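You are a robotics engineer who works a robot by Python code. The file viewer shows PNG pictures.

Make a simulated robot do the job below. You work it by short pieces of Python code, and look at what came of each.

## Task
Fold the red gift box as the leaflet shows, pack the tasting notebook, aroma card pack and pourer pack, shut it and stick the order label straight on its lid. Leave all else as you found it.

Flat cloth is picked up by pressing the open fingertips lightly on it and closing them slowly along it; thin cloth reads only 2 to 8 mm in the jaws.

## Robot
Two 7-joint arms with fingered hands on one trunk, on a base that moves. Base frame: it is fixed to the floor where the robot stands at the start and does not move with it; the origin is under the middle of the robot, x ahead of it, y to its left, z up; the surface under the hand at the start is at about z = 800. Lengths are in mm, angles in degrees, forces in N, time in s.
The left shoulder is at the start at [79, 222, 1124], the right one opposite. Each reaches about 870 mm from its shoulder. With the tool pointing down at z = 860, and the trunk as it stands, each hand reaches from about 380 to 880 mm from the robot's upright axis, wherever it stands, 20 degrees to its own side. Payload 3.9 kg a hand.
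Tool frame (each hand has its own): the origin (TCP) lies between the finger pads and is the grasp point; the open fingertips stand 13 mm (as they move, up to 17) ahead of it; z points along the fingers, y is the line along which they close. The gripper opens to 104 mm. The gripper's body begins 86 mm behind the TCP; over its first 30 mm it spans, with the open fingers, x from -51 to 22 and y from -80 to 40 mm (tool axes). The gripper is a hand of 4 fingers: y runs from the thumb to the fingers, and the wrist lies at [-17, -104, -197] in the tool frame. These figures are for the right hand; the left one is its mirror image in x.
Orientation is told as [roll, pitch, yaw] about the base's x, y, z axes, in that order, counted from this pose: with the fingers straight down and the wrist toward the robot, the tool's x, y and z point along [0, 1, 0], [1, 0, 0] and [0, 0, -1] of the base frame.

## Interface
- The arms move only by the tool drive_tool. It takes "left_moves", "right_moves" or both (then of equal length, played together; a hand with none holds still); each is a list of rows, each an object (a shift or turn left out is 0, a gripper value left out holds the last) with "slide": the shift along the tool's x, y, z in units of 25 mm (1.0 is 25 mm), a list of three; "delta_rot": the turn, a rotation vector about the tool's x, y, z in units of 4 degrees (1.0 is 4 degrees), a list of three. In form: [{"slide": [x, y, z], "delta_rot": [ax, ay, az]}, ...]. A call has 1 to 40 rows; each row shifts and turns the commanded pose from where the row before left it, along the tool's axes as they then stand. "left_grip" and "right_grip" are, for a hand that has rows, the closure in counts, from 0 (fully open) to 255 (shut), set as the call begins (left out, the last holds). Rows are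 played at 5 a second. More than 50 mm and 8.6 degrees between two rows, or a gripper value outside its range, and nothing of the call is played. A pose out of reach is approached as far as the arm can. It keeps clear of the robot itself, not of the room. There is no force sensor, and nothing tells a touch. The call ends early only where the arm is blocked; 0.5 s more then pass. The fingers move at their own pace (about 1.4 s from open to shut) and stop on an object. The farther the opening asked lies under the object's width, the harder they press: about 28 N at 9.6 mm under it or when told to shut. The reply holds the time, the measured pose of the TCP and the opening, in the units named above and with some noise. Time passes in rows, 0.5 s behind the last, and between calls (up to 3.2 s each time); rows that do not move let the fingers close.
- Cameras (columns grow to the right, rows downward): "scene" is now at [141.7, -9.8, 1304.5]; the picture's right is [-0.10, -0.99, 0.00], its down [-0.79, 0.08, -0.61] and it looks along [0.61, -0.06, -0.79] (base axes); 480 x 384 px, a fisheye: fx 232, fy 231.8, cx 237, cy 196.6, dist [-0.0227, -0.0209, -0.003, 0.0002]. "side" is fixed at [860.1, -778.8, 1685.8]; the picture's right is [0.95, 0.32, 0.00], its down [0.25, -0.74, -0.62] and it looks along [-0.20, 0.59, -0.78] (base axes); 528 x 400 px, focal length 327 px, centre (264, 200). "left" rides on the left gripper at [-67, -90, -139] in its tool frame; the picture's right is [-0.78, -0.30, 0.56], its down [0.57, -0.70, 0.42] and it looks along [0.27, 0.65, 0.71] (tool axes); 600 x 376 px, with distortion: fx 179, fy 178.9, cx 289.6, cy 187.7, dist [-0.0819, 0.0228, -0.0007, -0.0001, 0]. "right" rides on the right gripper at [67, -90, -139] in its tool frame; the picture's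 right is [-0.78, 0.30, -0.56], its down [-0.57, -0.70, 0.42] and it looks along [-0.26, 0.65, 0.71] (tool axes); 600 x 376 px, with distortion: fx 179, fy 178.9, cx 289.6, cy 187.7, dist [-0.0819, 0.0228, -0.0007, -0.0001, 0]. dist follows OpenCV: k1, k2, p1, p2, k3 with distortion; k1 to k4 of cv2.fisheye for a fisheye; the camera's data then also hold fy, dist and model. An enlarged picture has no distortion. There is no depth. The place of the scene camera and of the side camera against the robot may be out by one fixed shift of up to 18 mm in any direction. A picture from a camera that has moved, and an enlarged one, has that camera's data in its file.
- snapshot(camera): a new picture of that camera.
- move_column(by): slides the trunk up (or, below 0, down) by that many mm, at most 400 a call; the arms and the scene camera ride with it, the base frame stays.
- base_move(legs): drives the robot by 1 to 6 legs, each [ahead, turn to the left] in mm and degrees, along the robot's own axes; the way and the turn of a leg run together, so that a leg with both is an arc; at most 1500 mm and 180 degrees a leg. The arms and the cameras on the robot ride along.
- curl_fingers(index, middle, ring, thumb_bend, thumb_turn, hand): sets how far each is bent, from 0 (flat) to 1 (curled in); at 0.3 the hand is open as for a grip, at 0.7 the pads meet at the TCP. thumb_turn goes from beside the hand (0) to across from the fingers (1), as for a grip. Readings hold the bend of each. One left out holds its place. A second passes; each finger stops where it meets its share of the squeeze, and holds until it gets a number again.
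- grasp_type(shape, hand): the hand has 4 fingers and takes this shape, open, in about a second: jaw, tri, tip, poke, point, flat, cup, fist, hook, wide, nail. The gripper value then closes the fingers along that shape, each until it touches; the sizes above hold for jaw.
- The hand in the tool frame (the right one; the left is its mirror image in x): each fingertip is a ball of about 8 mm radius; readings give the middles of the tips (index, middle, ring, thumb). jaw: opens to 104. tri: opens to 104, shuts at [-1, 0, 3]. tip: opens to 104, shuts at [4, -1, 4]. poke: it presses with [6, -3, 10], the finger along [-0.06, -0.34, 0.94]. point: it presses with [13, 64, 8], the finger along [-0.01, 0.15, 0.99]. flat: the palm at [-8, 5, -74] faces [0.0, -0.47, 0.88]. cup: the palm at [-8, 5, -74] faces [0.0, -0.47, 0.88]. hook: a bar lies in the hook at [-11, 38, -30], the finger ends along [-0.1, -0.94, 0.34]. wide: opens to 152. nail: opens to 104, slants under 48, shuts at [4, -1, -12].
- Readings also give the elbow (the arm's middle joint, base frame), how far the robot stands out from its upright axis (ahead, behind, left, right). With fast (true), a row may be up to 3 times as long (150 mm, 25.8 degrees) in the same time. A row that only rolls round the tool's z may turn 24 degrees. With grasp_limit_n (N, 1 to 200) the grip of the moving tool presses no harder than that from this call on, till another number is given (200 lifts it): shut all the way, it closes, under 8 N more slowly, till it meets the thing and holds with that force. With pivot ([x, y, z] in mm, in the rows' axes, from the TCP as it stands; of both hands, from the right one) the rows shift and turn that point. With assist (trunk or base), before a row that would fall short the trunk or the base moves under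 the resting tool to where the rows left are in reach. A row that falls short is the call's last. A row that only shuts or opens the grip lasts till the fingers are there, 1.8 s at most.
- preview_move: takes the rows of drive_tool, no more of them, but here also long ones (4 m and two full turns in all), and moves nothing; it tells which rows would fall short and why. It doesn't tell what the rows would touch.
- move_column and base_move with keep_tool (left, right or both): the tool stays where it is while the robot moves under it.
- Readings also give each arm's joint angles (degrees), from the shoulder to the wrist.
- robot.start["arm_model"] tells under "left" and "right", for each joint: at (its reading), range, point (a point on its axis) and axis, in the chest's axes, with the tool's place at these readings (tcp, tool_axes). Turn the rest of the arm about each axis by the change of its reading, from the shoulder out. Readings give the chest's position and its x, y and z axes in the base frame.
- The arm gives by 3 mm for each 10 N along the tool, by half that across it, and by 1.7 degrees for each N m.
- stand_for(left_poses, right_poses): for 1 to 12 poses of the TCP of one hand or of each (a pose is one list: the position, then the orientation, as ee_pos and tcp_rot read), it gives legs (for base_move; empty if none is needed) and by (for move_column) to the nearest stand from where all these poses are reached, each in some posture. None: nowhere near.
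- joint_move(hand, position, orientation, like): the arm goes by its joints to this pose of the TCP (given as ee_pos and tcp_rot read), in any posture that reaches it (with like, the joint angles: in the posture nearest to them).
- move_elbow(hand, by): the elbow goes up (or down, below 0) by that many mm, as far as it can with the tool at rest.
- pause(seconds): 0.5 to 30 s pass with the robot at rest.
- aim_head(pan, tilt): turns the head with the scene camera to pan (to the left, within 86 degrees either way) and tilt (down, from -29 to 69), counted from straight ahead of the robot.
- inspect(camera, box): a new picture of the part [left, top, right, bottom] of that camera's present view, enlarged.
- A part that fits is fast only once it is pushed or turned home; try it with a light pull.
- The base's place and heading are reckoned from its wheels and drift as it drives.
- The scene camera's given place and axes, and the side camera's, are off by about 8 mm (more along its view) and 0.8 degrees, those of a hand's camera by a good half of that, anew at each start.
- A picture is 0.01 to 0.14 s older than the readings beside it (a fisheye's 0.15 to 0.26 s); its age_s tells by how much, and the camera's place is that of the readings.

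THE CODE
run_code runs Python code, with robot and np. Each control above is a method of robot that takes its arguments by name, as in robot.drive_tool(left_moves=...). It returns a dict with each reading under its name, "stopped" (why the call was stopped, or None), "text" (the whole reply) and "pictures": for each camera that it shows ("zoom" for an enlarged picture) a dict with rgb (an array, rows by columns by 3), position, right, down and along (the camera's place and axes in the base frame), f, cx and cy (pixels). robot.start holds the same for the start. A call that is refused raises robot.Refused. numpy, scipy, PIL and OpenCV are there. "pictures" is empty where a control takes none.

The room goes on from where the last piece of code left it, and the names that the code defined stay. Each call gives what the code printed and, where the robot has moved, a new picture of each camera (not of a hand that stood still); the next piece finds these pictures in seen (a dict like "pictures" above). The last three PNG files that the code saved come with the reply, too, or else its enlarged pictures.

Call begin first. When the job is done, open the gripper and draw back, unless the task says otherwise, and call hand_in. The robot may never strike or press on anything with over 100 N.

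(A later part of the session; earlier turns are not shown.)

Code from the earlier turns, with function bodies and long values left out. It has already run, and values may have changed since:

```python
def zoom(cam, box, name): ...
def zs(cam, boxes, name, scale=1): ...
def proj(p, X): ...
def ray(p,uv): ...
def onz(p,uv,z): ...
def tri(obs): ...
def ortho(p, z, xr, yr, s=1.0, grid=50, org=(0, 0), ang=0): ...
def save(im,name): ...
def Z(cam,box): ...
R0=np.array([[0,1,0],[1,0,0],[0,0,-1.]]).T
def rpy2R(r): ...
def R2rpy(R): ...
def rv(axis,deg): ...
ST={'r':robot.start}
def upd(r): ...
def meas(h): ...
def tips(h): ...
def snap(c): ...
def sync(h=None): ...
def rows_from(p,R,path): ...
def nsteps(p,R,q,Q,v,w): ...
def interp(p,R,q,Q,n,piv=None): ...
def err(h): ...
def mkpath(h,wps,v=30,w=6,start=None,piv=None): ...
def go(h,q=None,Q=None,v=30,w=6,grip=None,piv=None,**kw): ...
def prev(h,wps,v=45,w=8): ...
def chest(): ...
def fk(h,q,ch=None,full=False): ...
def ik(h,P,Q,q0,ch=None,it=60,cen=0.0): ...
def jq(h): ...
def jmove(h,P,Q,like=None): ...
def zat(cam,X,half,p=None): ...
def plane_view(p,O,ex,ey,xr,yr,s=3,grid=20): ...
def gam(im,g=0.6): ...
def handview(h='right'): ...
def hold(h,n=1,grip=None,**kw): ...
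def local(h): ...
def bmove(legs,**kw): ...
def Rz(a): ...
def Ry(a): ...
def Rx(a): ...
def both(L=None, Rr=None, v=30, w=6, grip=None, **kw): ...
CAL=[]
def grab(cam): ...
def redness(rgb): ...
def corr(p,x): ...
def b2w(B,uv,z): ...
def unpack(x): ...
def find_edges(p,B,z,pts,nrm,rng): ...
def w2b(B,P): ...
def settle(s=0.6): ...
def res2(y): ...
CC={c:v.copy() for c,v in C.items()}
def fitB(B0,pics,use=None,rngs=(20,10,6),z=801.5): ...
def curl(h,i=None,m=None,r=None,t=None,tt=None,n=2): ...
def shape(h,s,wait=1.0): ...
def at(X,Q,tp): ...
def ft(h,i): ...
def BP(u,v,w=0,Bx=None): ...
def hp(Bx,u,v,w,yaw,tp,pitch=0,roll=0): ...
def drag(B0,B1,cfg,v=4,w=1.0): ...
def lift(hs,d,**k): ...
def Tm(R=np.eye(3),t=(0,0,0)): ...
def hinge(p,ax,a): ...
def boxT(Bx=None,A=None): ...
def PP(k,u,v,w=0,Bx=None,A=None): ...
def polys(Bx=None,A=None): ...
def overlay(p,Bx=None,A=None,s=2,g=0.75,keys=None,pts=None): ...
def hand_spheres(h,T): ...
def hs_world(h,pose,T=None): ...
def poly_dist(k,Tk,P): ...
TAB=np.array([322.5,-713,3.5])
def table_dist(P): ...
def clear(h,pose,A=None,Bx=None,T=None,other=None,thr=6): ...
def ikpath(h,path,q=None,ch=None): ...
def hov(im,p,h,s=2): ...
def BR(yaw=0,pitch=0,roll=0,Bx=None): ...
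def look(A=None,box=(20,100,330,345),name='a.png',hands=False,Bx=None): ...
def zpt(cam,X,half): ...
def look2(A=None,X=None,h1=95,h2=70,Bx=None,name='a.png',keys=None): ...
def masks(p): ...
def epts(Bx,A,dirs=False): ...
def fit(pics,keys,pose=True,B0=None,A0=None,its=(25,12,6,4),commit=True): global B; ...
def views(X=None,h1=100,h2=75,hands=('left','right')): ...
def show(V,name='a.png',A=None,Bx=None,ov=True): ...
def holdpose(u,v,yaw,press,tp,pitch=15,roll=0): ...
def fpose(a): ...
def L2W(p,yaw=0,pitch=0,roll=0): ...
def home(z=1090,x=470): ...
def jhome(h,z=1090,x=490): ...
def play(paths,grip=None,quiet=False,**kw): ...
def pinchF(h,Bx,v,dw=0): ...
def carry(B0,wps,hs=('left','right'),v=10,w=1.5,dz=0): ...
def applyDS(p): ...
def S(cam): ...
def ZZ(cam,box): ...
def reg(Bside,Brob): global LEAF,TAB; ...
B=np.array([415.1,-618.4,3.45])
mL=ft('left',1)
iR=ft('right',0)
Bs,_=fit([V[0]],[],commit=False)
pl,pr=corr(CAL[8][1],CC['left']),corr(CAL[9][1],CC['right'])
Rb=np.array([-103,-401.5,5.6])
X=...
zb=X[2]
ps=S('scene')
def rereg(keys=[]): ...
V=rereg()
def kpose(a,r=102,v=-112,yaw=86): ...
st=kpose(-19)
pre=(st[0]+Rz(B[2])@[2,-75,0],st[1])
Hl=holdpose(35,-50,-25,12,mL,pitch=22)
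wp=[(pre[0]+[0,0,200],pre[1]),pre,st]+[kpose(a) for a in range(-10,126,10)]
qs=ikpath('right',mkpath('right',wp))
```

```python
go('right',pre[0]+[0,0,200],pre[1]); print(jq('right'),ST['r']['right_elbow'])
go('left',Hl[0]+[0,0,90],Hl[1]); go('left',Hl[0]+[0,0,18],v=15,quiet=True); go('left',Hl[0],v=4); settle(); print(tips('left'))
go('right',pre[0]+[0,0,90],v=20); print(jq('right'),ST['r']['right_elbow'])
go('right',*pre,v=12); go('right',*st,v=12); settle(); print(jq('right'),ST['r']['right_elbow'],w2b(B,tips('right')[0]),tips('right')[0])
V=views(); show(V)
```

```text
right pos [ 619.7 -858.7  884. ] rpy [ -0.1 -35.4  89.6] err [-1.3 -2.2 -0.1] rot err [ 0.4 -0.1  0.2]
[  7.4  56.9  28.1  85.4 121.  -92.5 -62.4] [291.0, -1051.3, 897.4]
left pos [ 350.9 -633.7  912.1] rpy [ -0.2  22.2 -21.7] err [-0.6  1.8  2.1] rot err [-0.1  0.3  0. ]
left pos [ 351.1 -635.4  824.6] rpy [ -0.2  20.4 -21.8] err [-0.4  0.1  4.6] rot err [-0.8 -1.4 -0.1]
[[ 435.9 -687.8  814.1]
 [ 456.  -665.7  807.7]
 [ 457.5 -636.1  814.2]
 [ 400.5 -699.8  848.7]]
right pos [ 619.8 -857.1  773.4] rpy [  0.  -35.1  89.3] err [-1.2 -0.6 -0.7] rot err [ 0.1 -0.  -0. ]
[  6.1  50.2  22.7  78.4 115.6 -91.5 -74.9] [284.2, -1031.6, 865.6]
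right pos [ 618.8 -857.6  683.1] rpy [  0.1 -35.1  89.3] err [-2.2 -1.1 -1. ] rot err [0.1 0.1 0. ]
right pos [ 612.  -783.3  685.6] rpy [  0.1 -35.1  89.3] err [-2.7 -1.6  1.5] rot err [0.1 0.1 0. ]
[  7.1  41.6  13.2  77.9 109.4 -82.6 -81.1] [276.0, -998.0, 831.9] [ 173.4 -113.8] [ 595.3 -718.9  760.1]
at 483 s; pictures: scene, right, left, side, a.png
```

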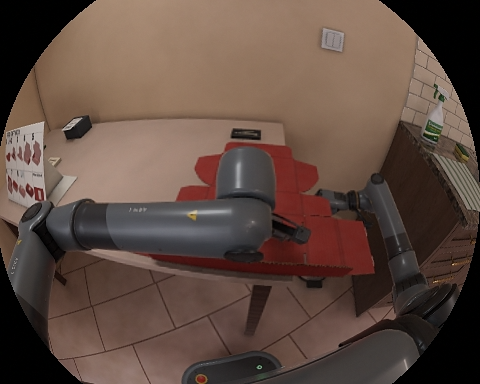

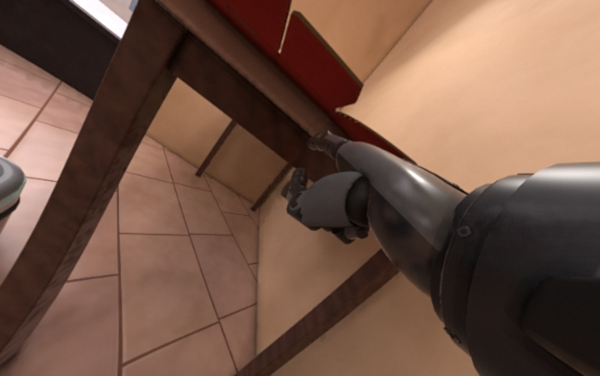

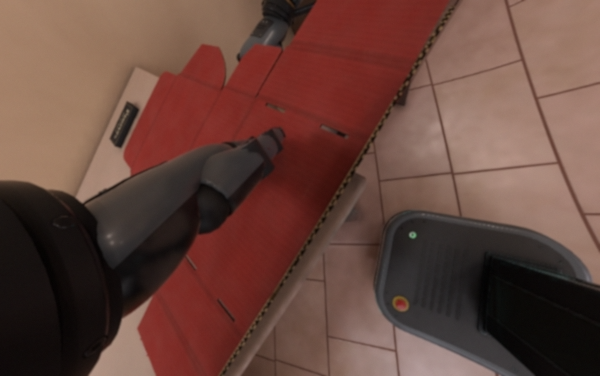

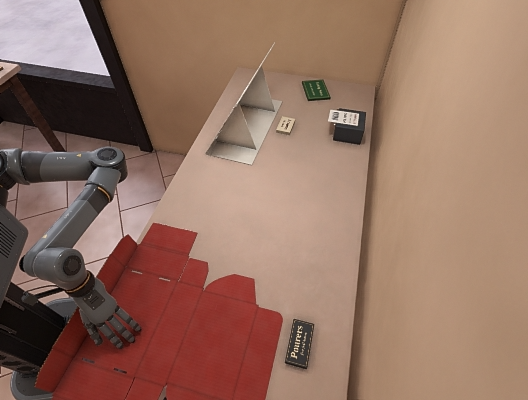

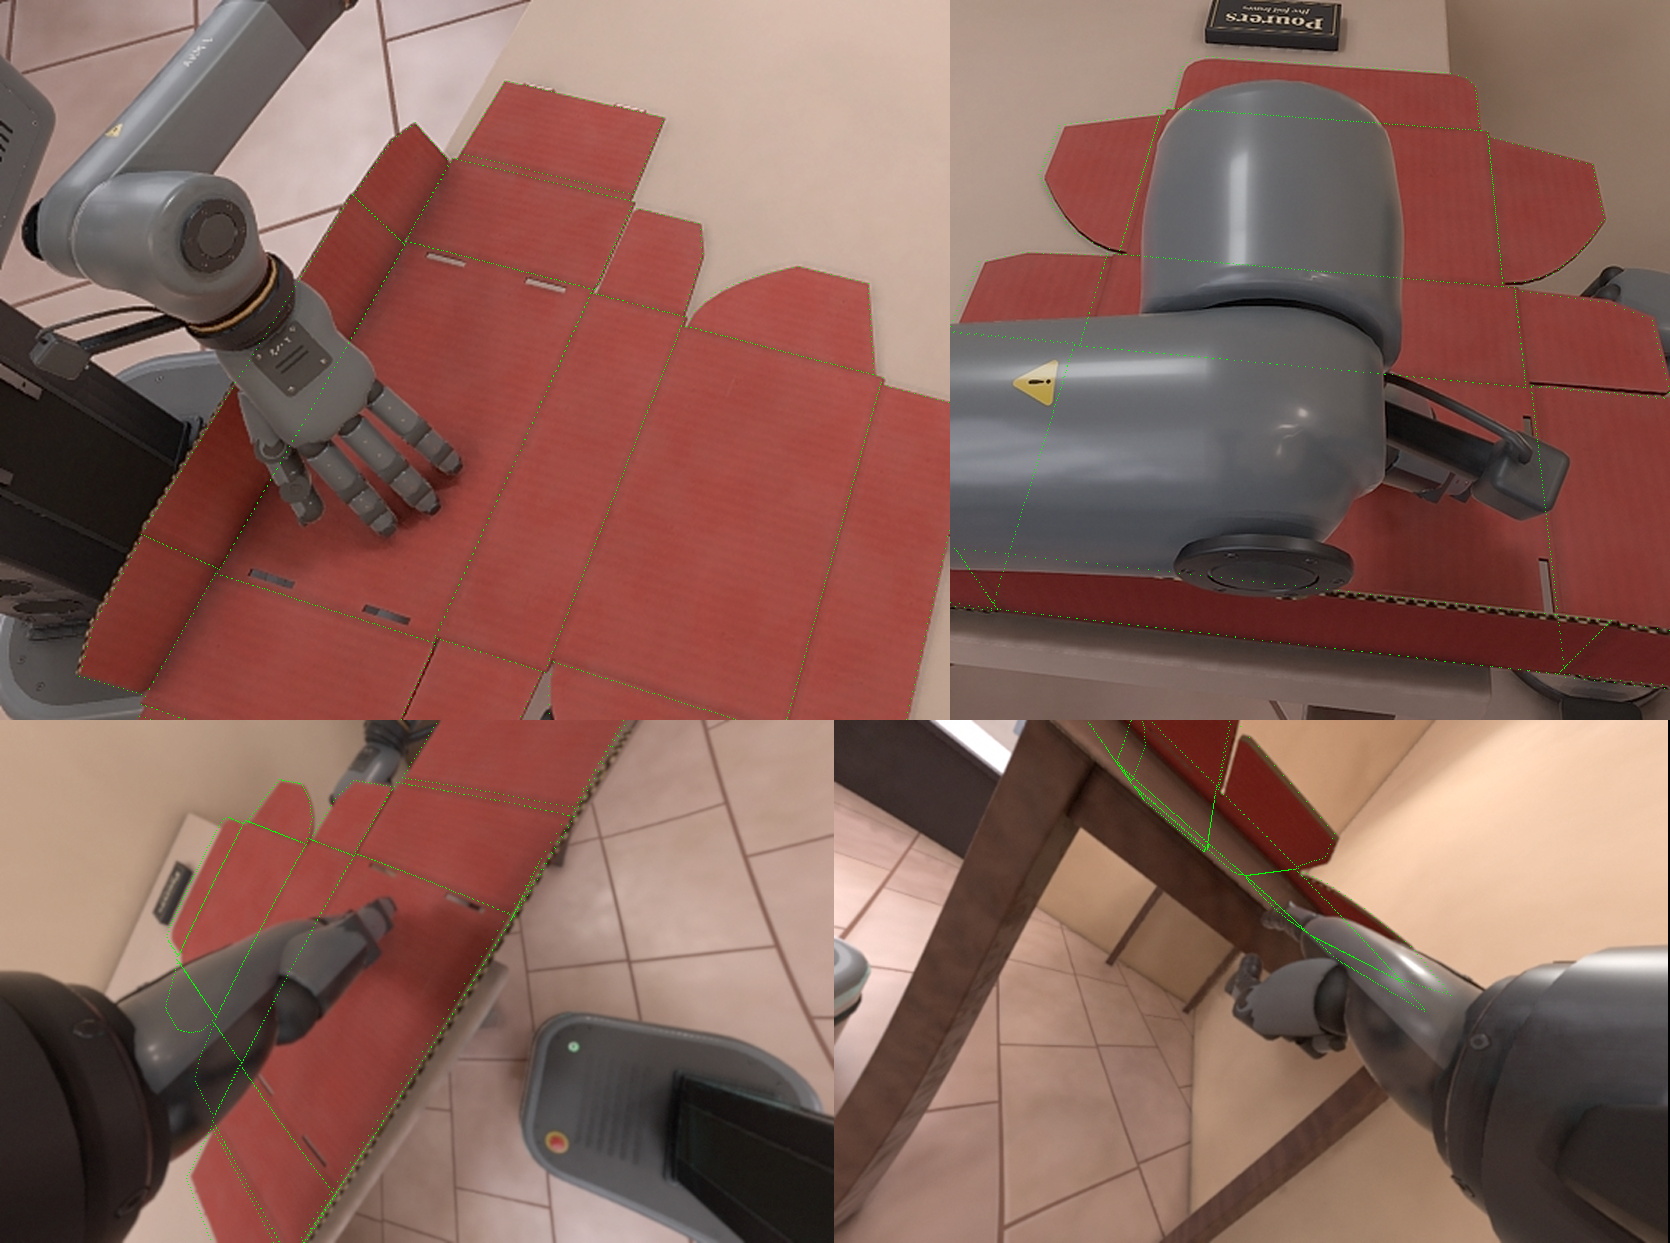

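```python
play({'right':[kpose(a) for a in np.arange(-16,41,3)]}); settle(); err('left'); print(ft('right',0),ST['r']['right_elbow'])
V=views(); fit(V[:3],['K','lid','WR'],A0={'K':35}); show(V)
```

```text
right pos [ 616.3 -783.8  781.7] rpy [ -6.5 -34.9  92.8] err [ 0.8 -2.1 -1.6] rot err [-0.3  0.1 -0.3]
left pos [ 353.1 -637.2  826.5] rpy [  0.1  19.8 -21.8] err [ 1.6 -1.7  6.5] rot err [-0.7 -2.1 -0.2]
[ 15.8  91.9 -20.2] [275.0, -1021.1, 843.5]
B [416.5, -616.3, 3.4] {'K': (34.1, 0.3), 'lid': (0.7, 0.4), 'WR': (5.8, 0.9)} n [170, 63, 102] med 0.62
at 488 s; pictures: scene, right, side, a.png
```

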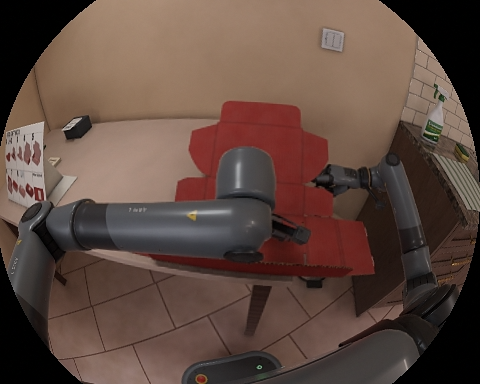

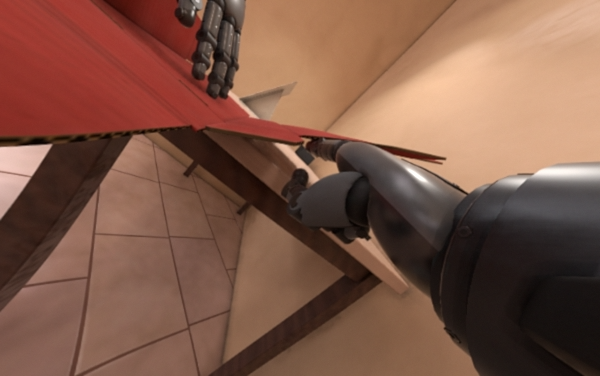

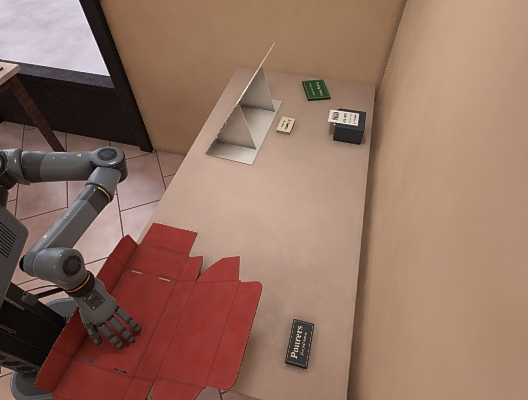

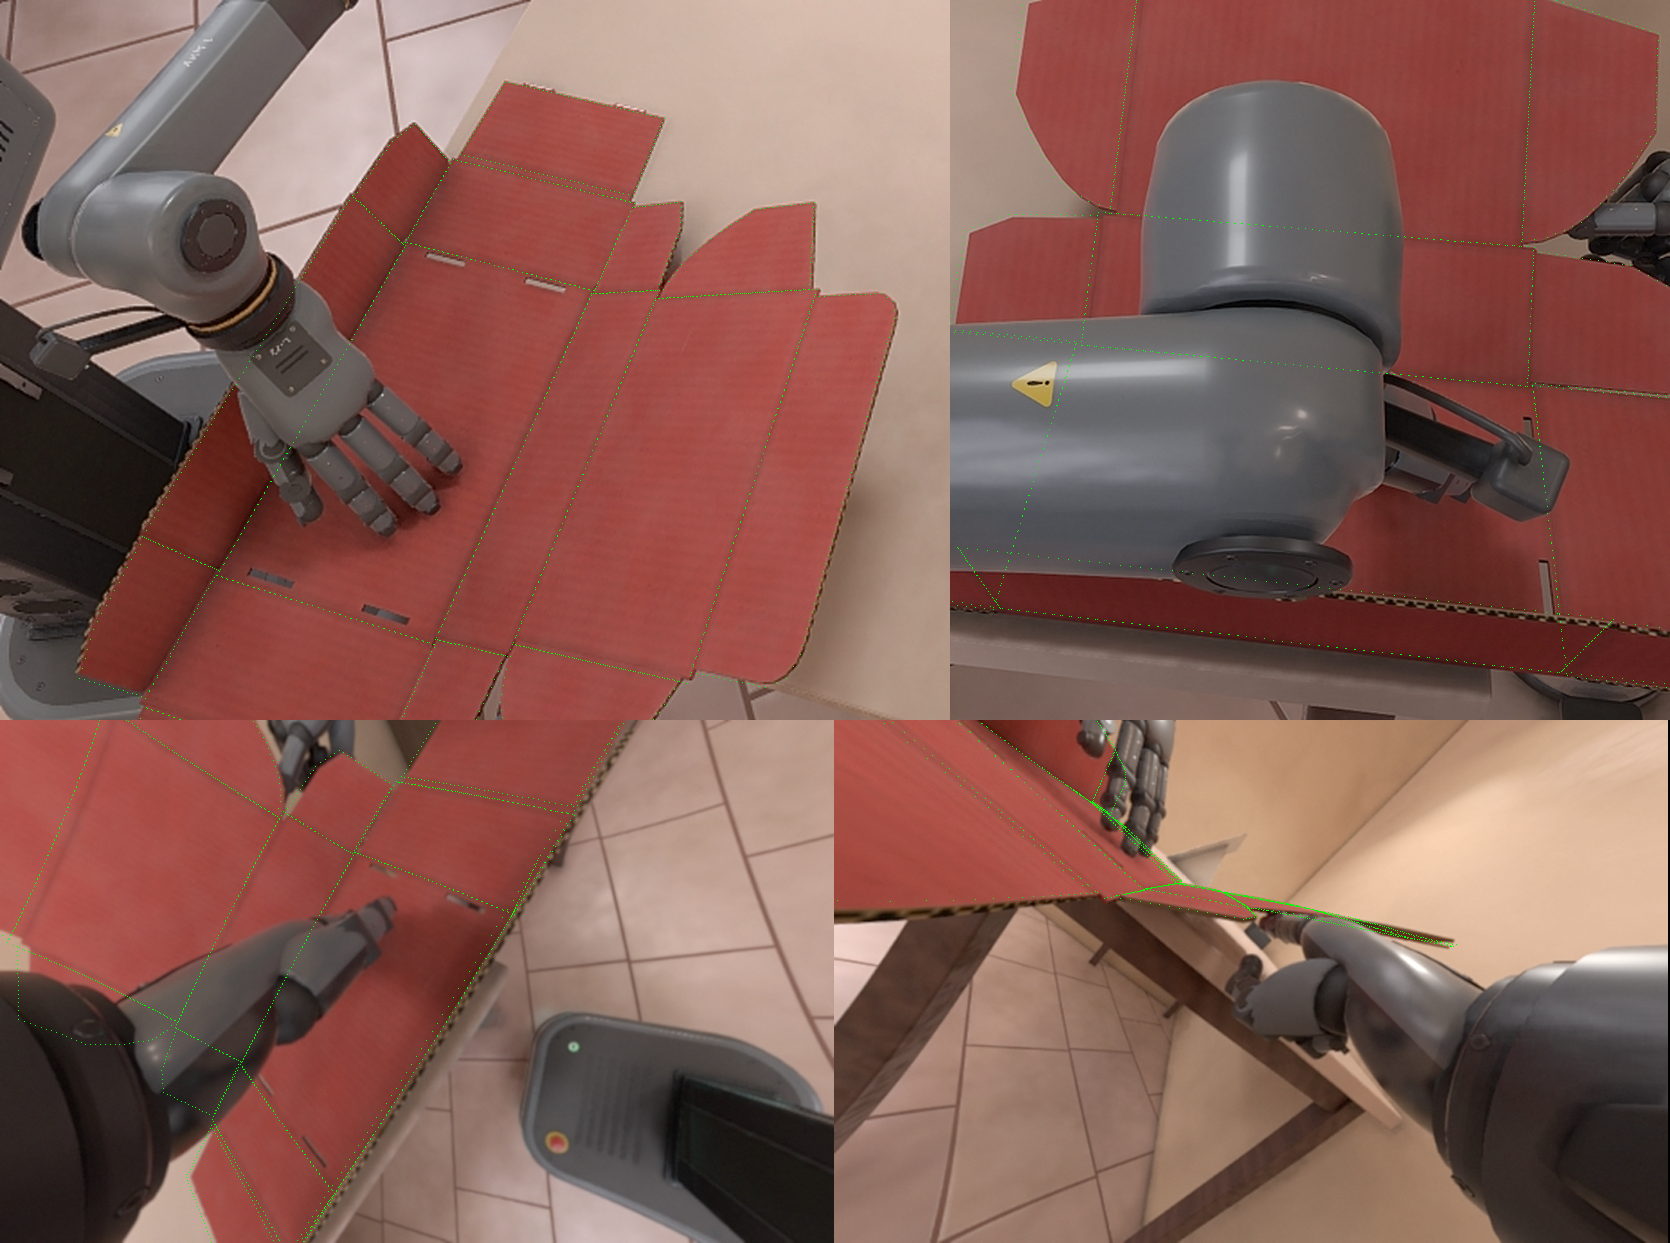

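```python
for a in (95,100,105): print(a,clear('left',meas('left'),{'K':a},thr=15))
play({'right':[kpose(a) for a in np.arange(44,102,3)]}); settle(); err('left'); print(ft('right',0),ST['r']['right_elbow'])
V=views(); fit(V[:3],['K','lid','WR'],A0={'K':95}); show(V)
```

```text
95 ['base:middle3 -1', 'table:middle3 0']
100 ['base:middle3 -1', 'table:middle3 0']
105 ['base:middle3 -1', 'table:middle3 0']
right pos [ 565.1 -787.5  864.3] rpy [-55.7 -25.2 118.6] err [ 0.3 -2.   0. ] rot err [ 0.2  0.  -0.4]
left pos [ 352.9 -638.2  826.1] rpy [  0.1  19.6 -21.9] err [ 1.4 -2.7  6.1] rot err [-0.8 -2.3 -0.3]
[ 15.9  94.1 -22.1] [177.4, -1022.2, 806.7]
code31:39: RuntimeWarning: invalid value encountered in cast
  ii=np.clip(np.round(uv).astype(int),0,[W-1,H-1]); sc=np.linalg.norm(X-p['position'],axis=1)/p['f']
B [415.6, -616.2, 2.9] {'K': (100.2, 0.3), 'lid': (-2.6, 0.4), 'WR': (5.1, 1.9)} n [164, 37, 92] med 0.60
at 493 s; pictures: scene, right, side, a.png
```

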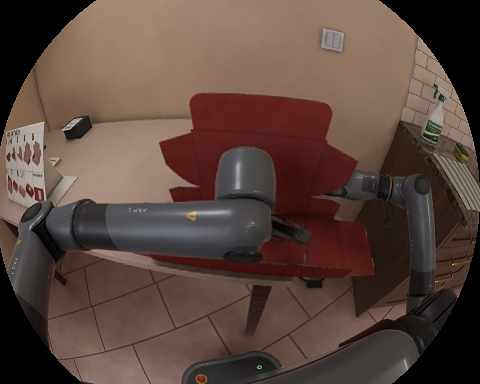

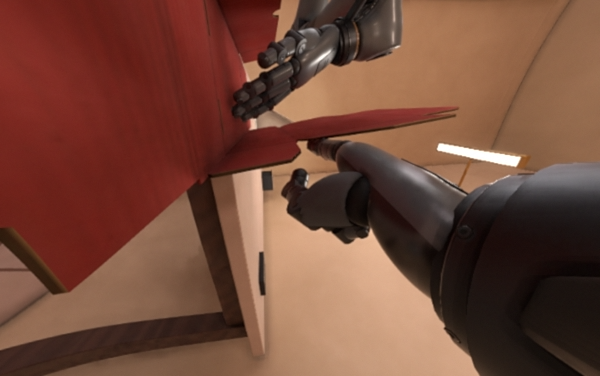

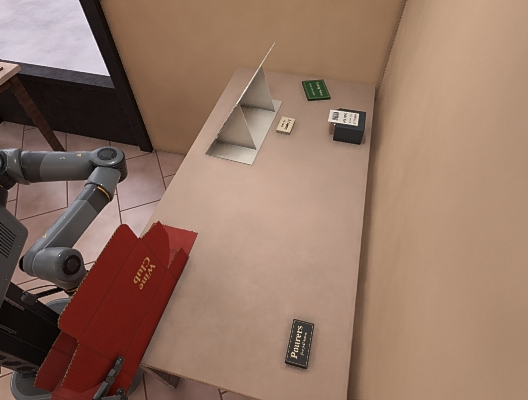

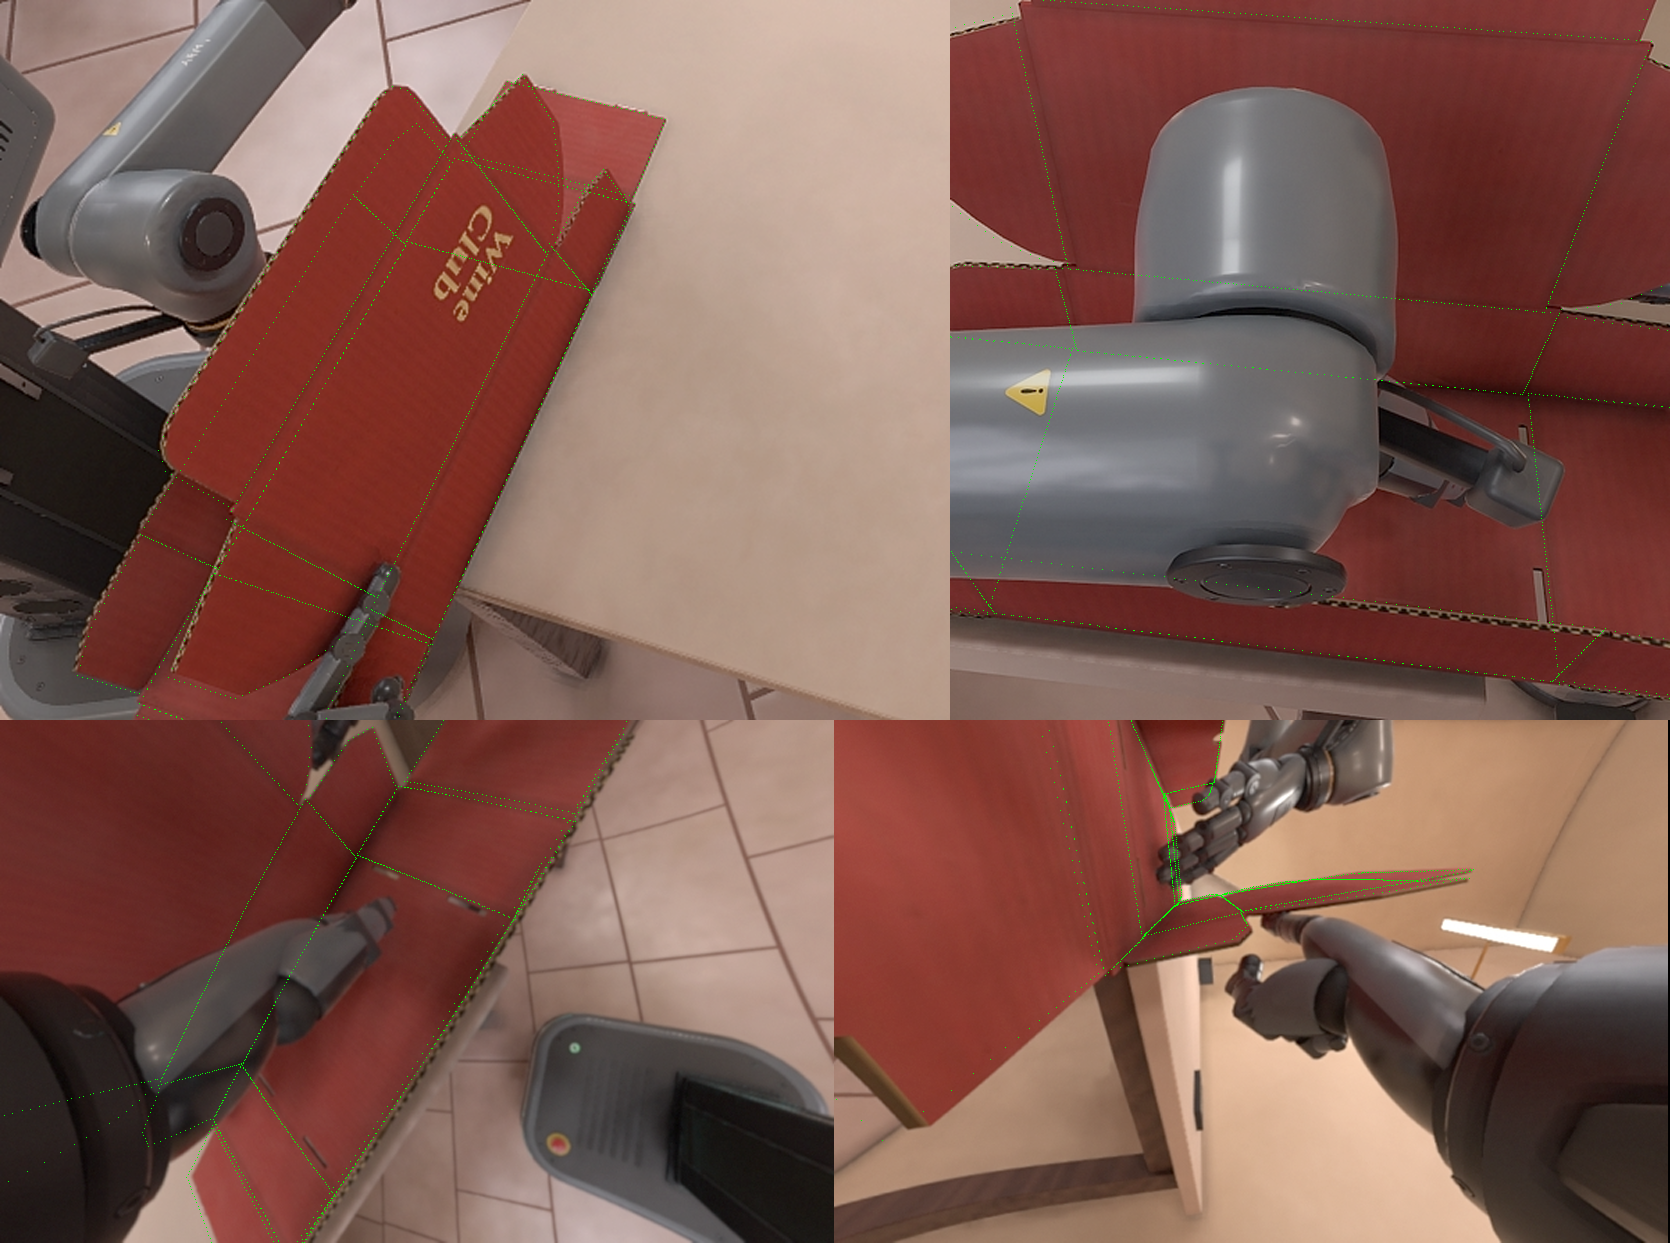

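```python
play({'right':[kpose(a) for a in np.arange(98,48,-5)]},quiet=True); settle(1)
V=views(); fit(V[:3],['K','lid','WR'],A0={'K':62}); show(V)
Tj={}
for b,T in ((0.1,[[-15.4,84.1,-11.2],[11.0,91.3,-8.2],[36.9,85.7,-12.8],[-2.0,-72.4,-3.3]]),(0.2,[[-14.3,72.3,-3.6],[10.9,77.0,0.2],[36.0,73.9,-5.0],[-1.0,-68.7,-1.9]])):
    for pitch in (-10,0,10):
        for u in (-15,-30):
            Hx=holdpose(u,-50,-12,0,np.array(T[1]),pitch=pitch)
            print(b,pitch,u,clear('left',Hx,{'K':132},T=T,thr=15))
```

```text
B [414.6, -616.2, 2.5] {'K': (56.7, 0.2), 'lid': (0.1, 0.3), 'WR': (2.0, 1.1)} n [152, 33, 96] med 0.62
0.1 -10 -15 ['base:middle3 0', 'F:palm -14', 'table:middle3 2']
0.1 -10 -30 ['base:middle3 0', 'F:palm -13', 'table:middle3 2']
0.1 0 -15 ['base:middle3 0', 'F:palm -6', 'table:middle3 2']
0.1 0 -30 ['base:middle3 0', 'F:palm -11', 'table:middle3 2']
0.1 10 -15 ['base:middle3 0', 'F:palm 12', 'T:wrist -8', 'table:middle3 2']
0.1 10 -30 ['base:middle3 0', 'F:palm 4', 'T:wrist 6', 'table:middle3 2']
0.2 -10 -15 ['base:middle3 0', 'F:palm -9', 'table:middle3 2']
0.2 -10 -30 ['base:middle3 0', 'F:palm -12', 'table:middle3 2']
0.2 0 -15 ['base:middle3 0', 'F:palm 7', 'table:middle3 2']
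0.2 0 -30 ['base:middle3 0', 'F:palm 2', 'table:middle3 2']
0.2 10 -15 ['base:middle3 0', 'lid:wrist 5', 'T:wrist -24', 'table:middle3 2']
0.2 10 -30 ['base:middle3 0', 'T:wrist -10', 'table:middle3 2']
at 496 s; pictures: scene, right, side, a.png
```

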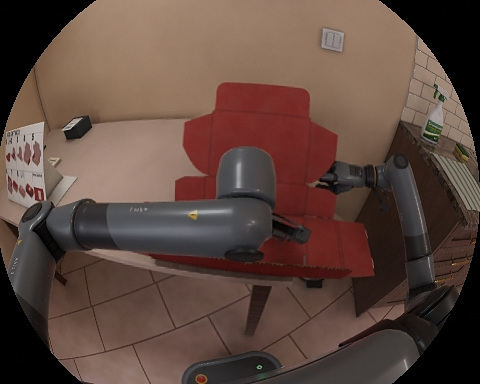

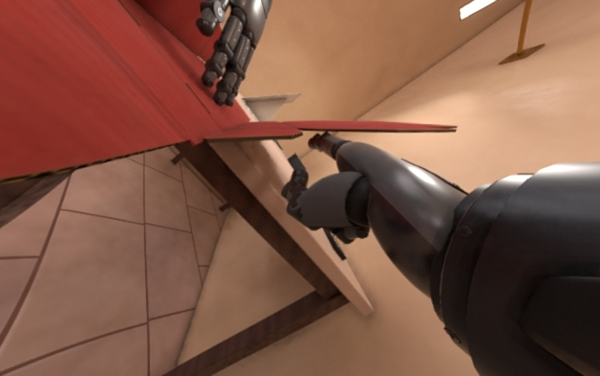

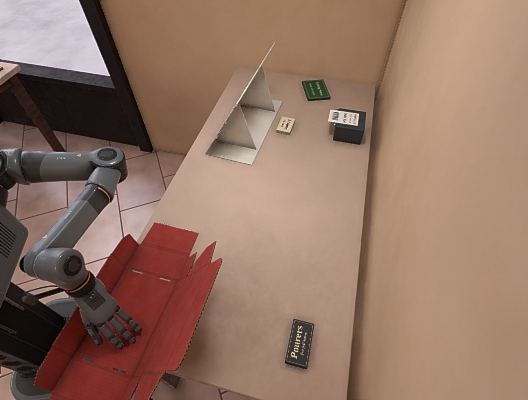

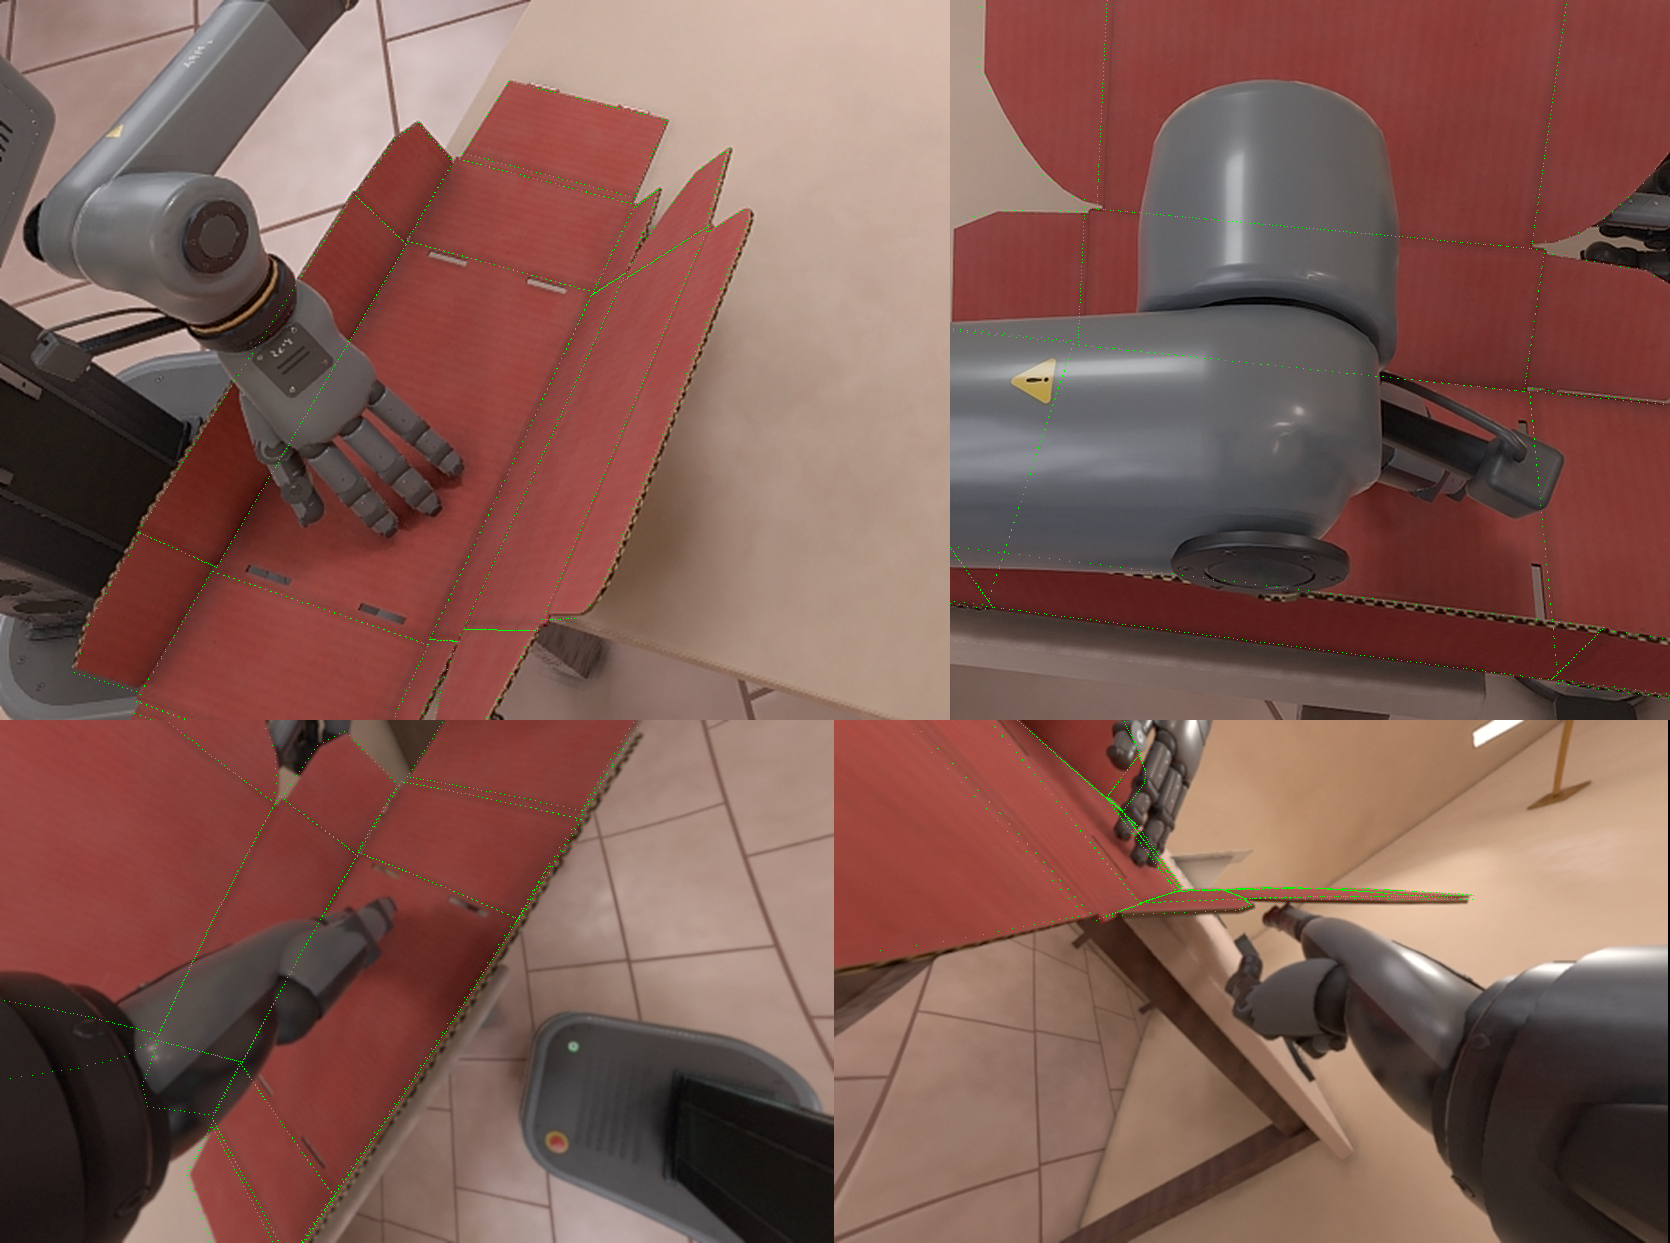

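```python
Tf=ST['r']['left_fingertips']
for yaw in (-25,-50,-70,-90):
    for pitch in (-10,0,10):
        for u,v in ((10,-50),(-15,-50),(-15,0)):
            Hx=holdpose(u,v,yaw,0,mL,pitch=pitch)
            c=[s for s in clear('left',Hx,{'K':128},T=Tf,thr=10) if not s.startswith(('base','table'))]
            if all(float(s.split()[-1])>-12 for s in c): print(yaw,pitch,u,v,c)
```

```text
-25 0 10 -50 ['F:thumb2 -11']
-25 10 10 -50 ['F:thumb1 -10', 'T:wrist -3']
-25 10 -15 -50 ['F:thumb2 -10']
-25 10 -15 0 ['F:thumb2 -10']
-50 0 10 -50 ['F:thumb1 -9', 'lid:wrist 5', 'T:wrist -3', 'WL:wrist 9']
at 496 s; pictures: none, as the robot has not moved
```

```python
lift(['left'],20,v=6); lift(['left'],90,v=20)
upd(robot.base_move(legs=[[-75,0]],keep_tool='both')); sync()
curl('left',0.2,0.2,0.2,0.2,1,n=3); mL2=ft('left',1)
V=views(); fit(V[:3],['K'])
Hx=holdpose(-15,-50,-14,5,mL2,pitch=4)
print(clear('left',Hx,{'K':128},thr=15)); prev('left',[(Hx[0]+[0,0,90],Hx[1]),Hx]); prev('right',[kpose(a) for a in range(50,131,8)])
```

```text
left [0.2, 0.2, 0.2, 0.14, 0.97] [[-14.3, 72.7, -3.7], [11.5, 76.7, 0.1], [36.2, 72.5, -4.1], [-0.3, -67.7, -2.2]]
B [401.8, -607.8, 0.6] {'K': (55.8, 0.0)} n [153, 103, 138] med 0.70
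['base:middle3 -5', 'F:palm 10', 'table:middle3 -3']
every row is in reach
left fingertips at the last pose, as now bent (base frame): [[378.0, -682.0, 809.0], [387.0, -658.0, 804.0], [389.0, -633.0, 810.0], [244.0, -637.0, 817.0]]
every row is in reach
right fingertips at the last pose, as now bent (base frame): [[427.0, -719.0, 888.0], [467.0, -823.0, 893.0], [473.0, -829.0, 911.0], [459.0, -773.0, 868.0]]
at 505 s; pictures: scene, left, side, 538_zoom.png, 540_zoom.png
```

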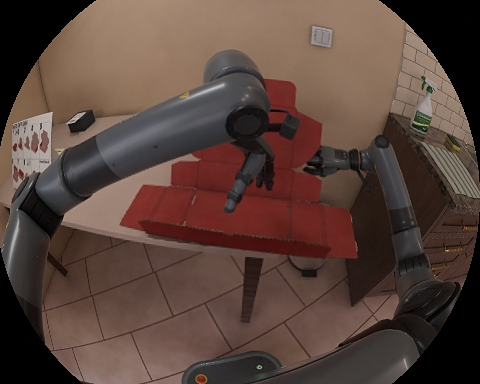

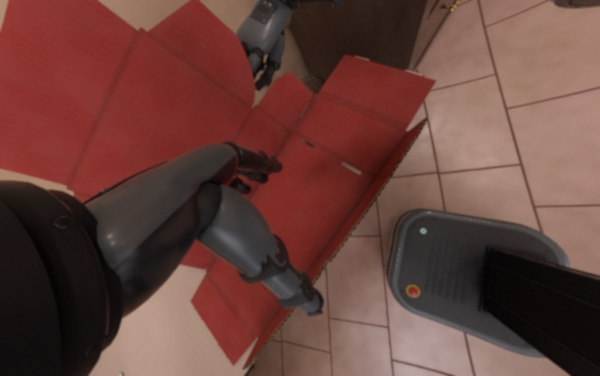

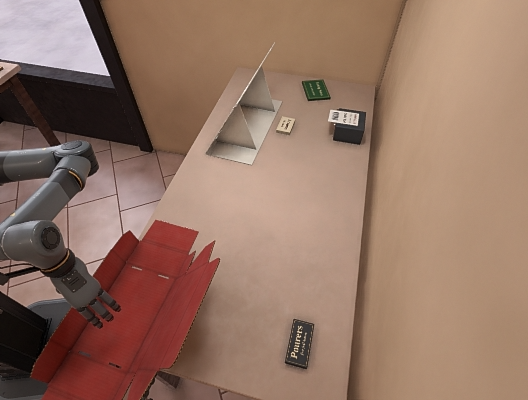

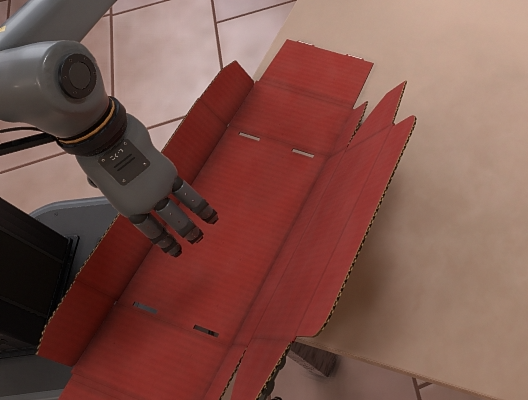

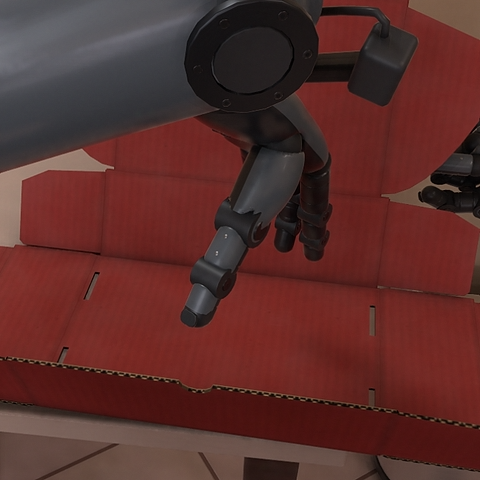

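```python
print(clear('right',meas('right'),thr=15), w2b(B,b2w(TAB,np.array([[0,0],[0,300],[200,0.]]),0)))
Hx=holdpose(-12,-50,-14,5,mL2,pitch=4)
go('left',Hx[0]+[0,0,80],Hx[1]); go('left',Hx[0]+[0,0,12],v=15,quiet=True); go('left',Hx[0],v=4); settle(); print(tips('left'))
play({'right':[kpose(a,v=-105) for a in np.arange(50,128,3.5)]}); settle(); err('left'); print(ft('right',0),ST['r']['right_elbow'])
V=views(); fit(V,['K','lid'],A0={'K':125}); show(V,'b.png')
play({'right':[kpose(a,v=-105) for a in np.arange(122,70,-5)]},quiet=True); settle(1)
V=views(); fit(V[:3],['K','lid','WR'],A0={'K':86}); show(V)
```

```text
['WR:index1 12'] [[ -77.8 -106.2]
 [ -93.   193.4]
 [ 121.9  -96.1]]
left pos [ 313.3 -651.   889.7] rpy [ -0.    3.8 -13.4] err [ 0.1  0.3 -0.8] rot err [-0.  -0.2  0. ]
left pos [ 312.8 -650.9  814.1] rpy [  0.2   2.8 -13.3] err [-0.4  0.4  3.6] rot err [-0.1 -1.2  0.1]
[[ 382.4 -680.2  815.5]
 [ 390.5 -657.3  810.8]
 [ 393.6 -632.1  816.1]
 [ 248.8 -635.6  819.9]]
right pos [ 506.5 -777.7  871.6] rpy [-71.  -17.3 121.7] err [ 0.2 -0.3  1.9] rot err [ 0.1  0.2 -0.1]
left pos [ 313.9 -652.2  814.4] rpy [  0.1   2.4 -13.6] err [ 0.7 -0.9  3.9] rot err [-0.3 -1.6 -0.2]
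[ 16.4  96.  -23.3] [96.3, -1031.7, 788.4]
B [401.1, -607.9, -0.5] {'K': (124.3, 0.2), 'lid': (2.1, 0.2)} n [170, 41, 64, 198] med 0.94
B [400.6, -608.4, -0.5] {'K': (84.3, 0.4), 'lid': (-3.8, 0.9), 'WR': (24.9, 6.8)} n [160, 67, 84] med 0.94
at 519 s; pictures: scene, right, left, side, b.png, a.png
```

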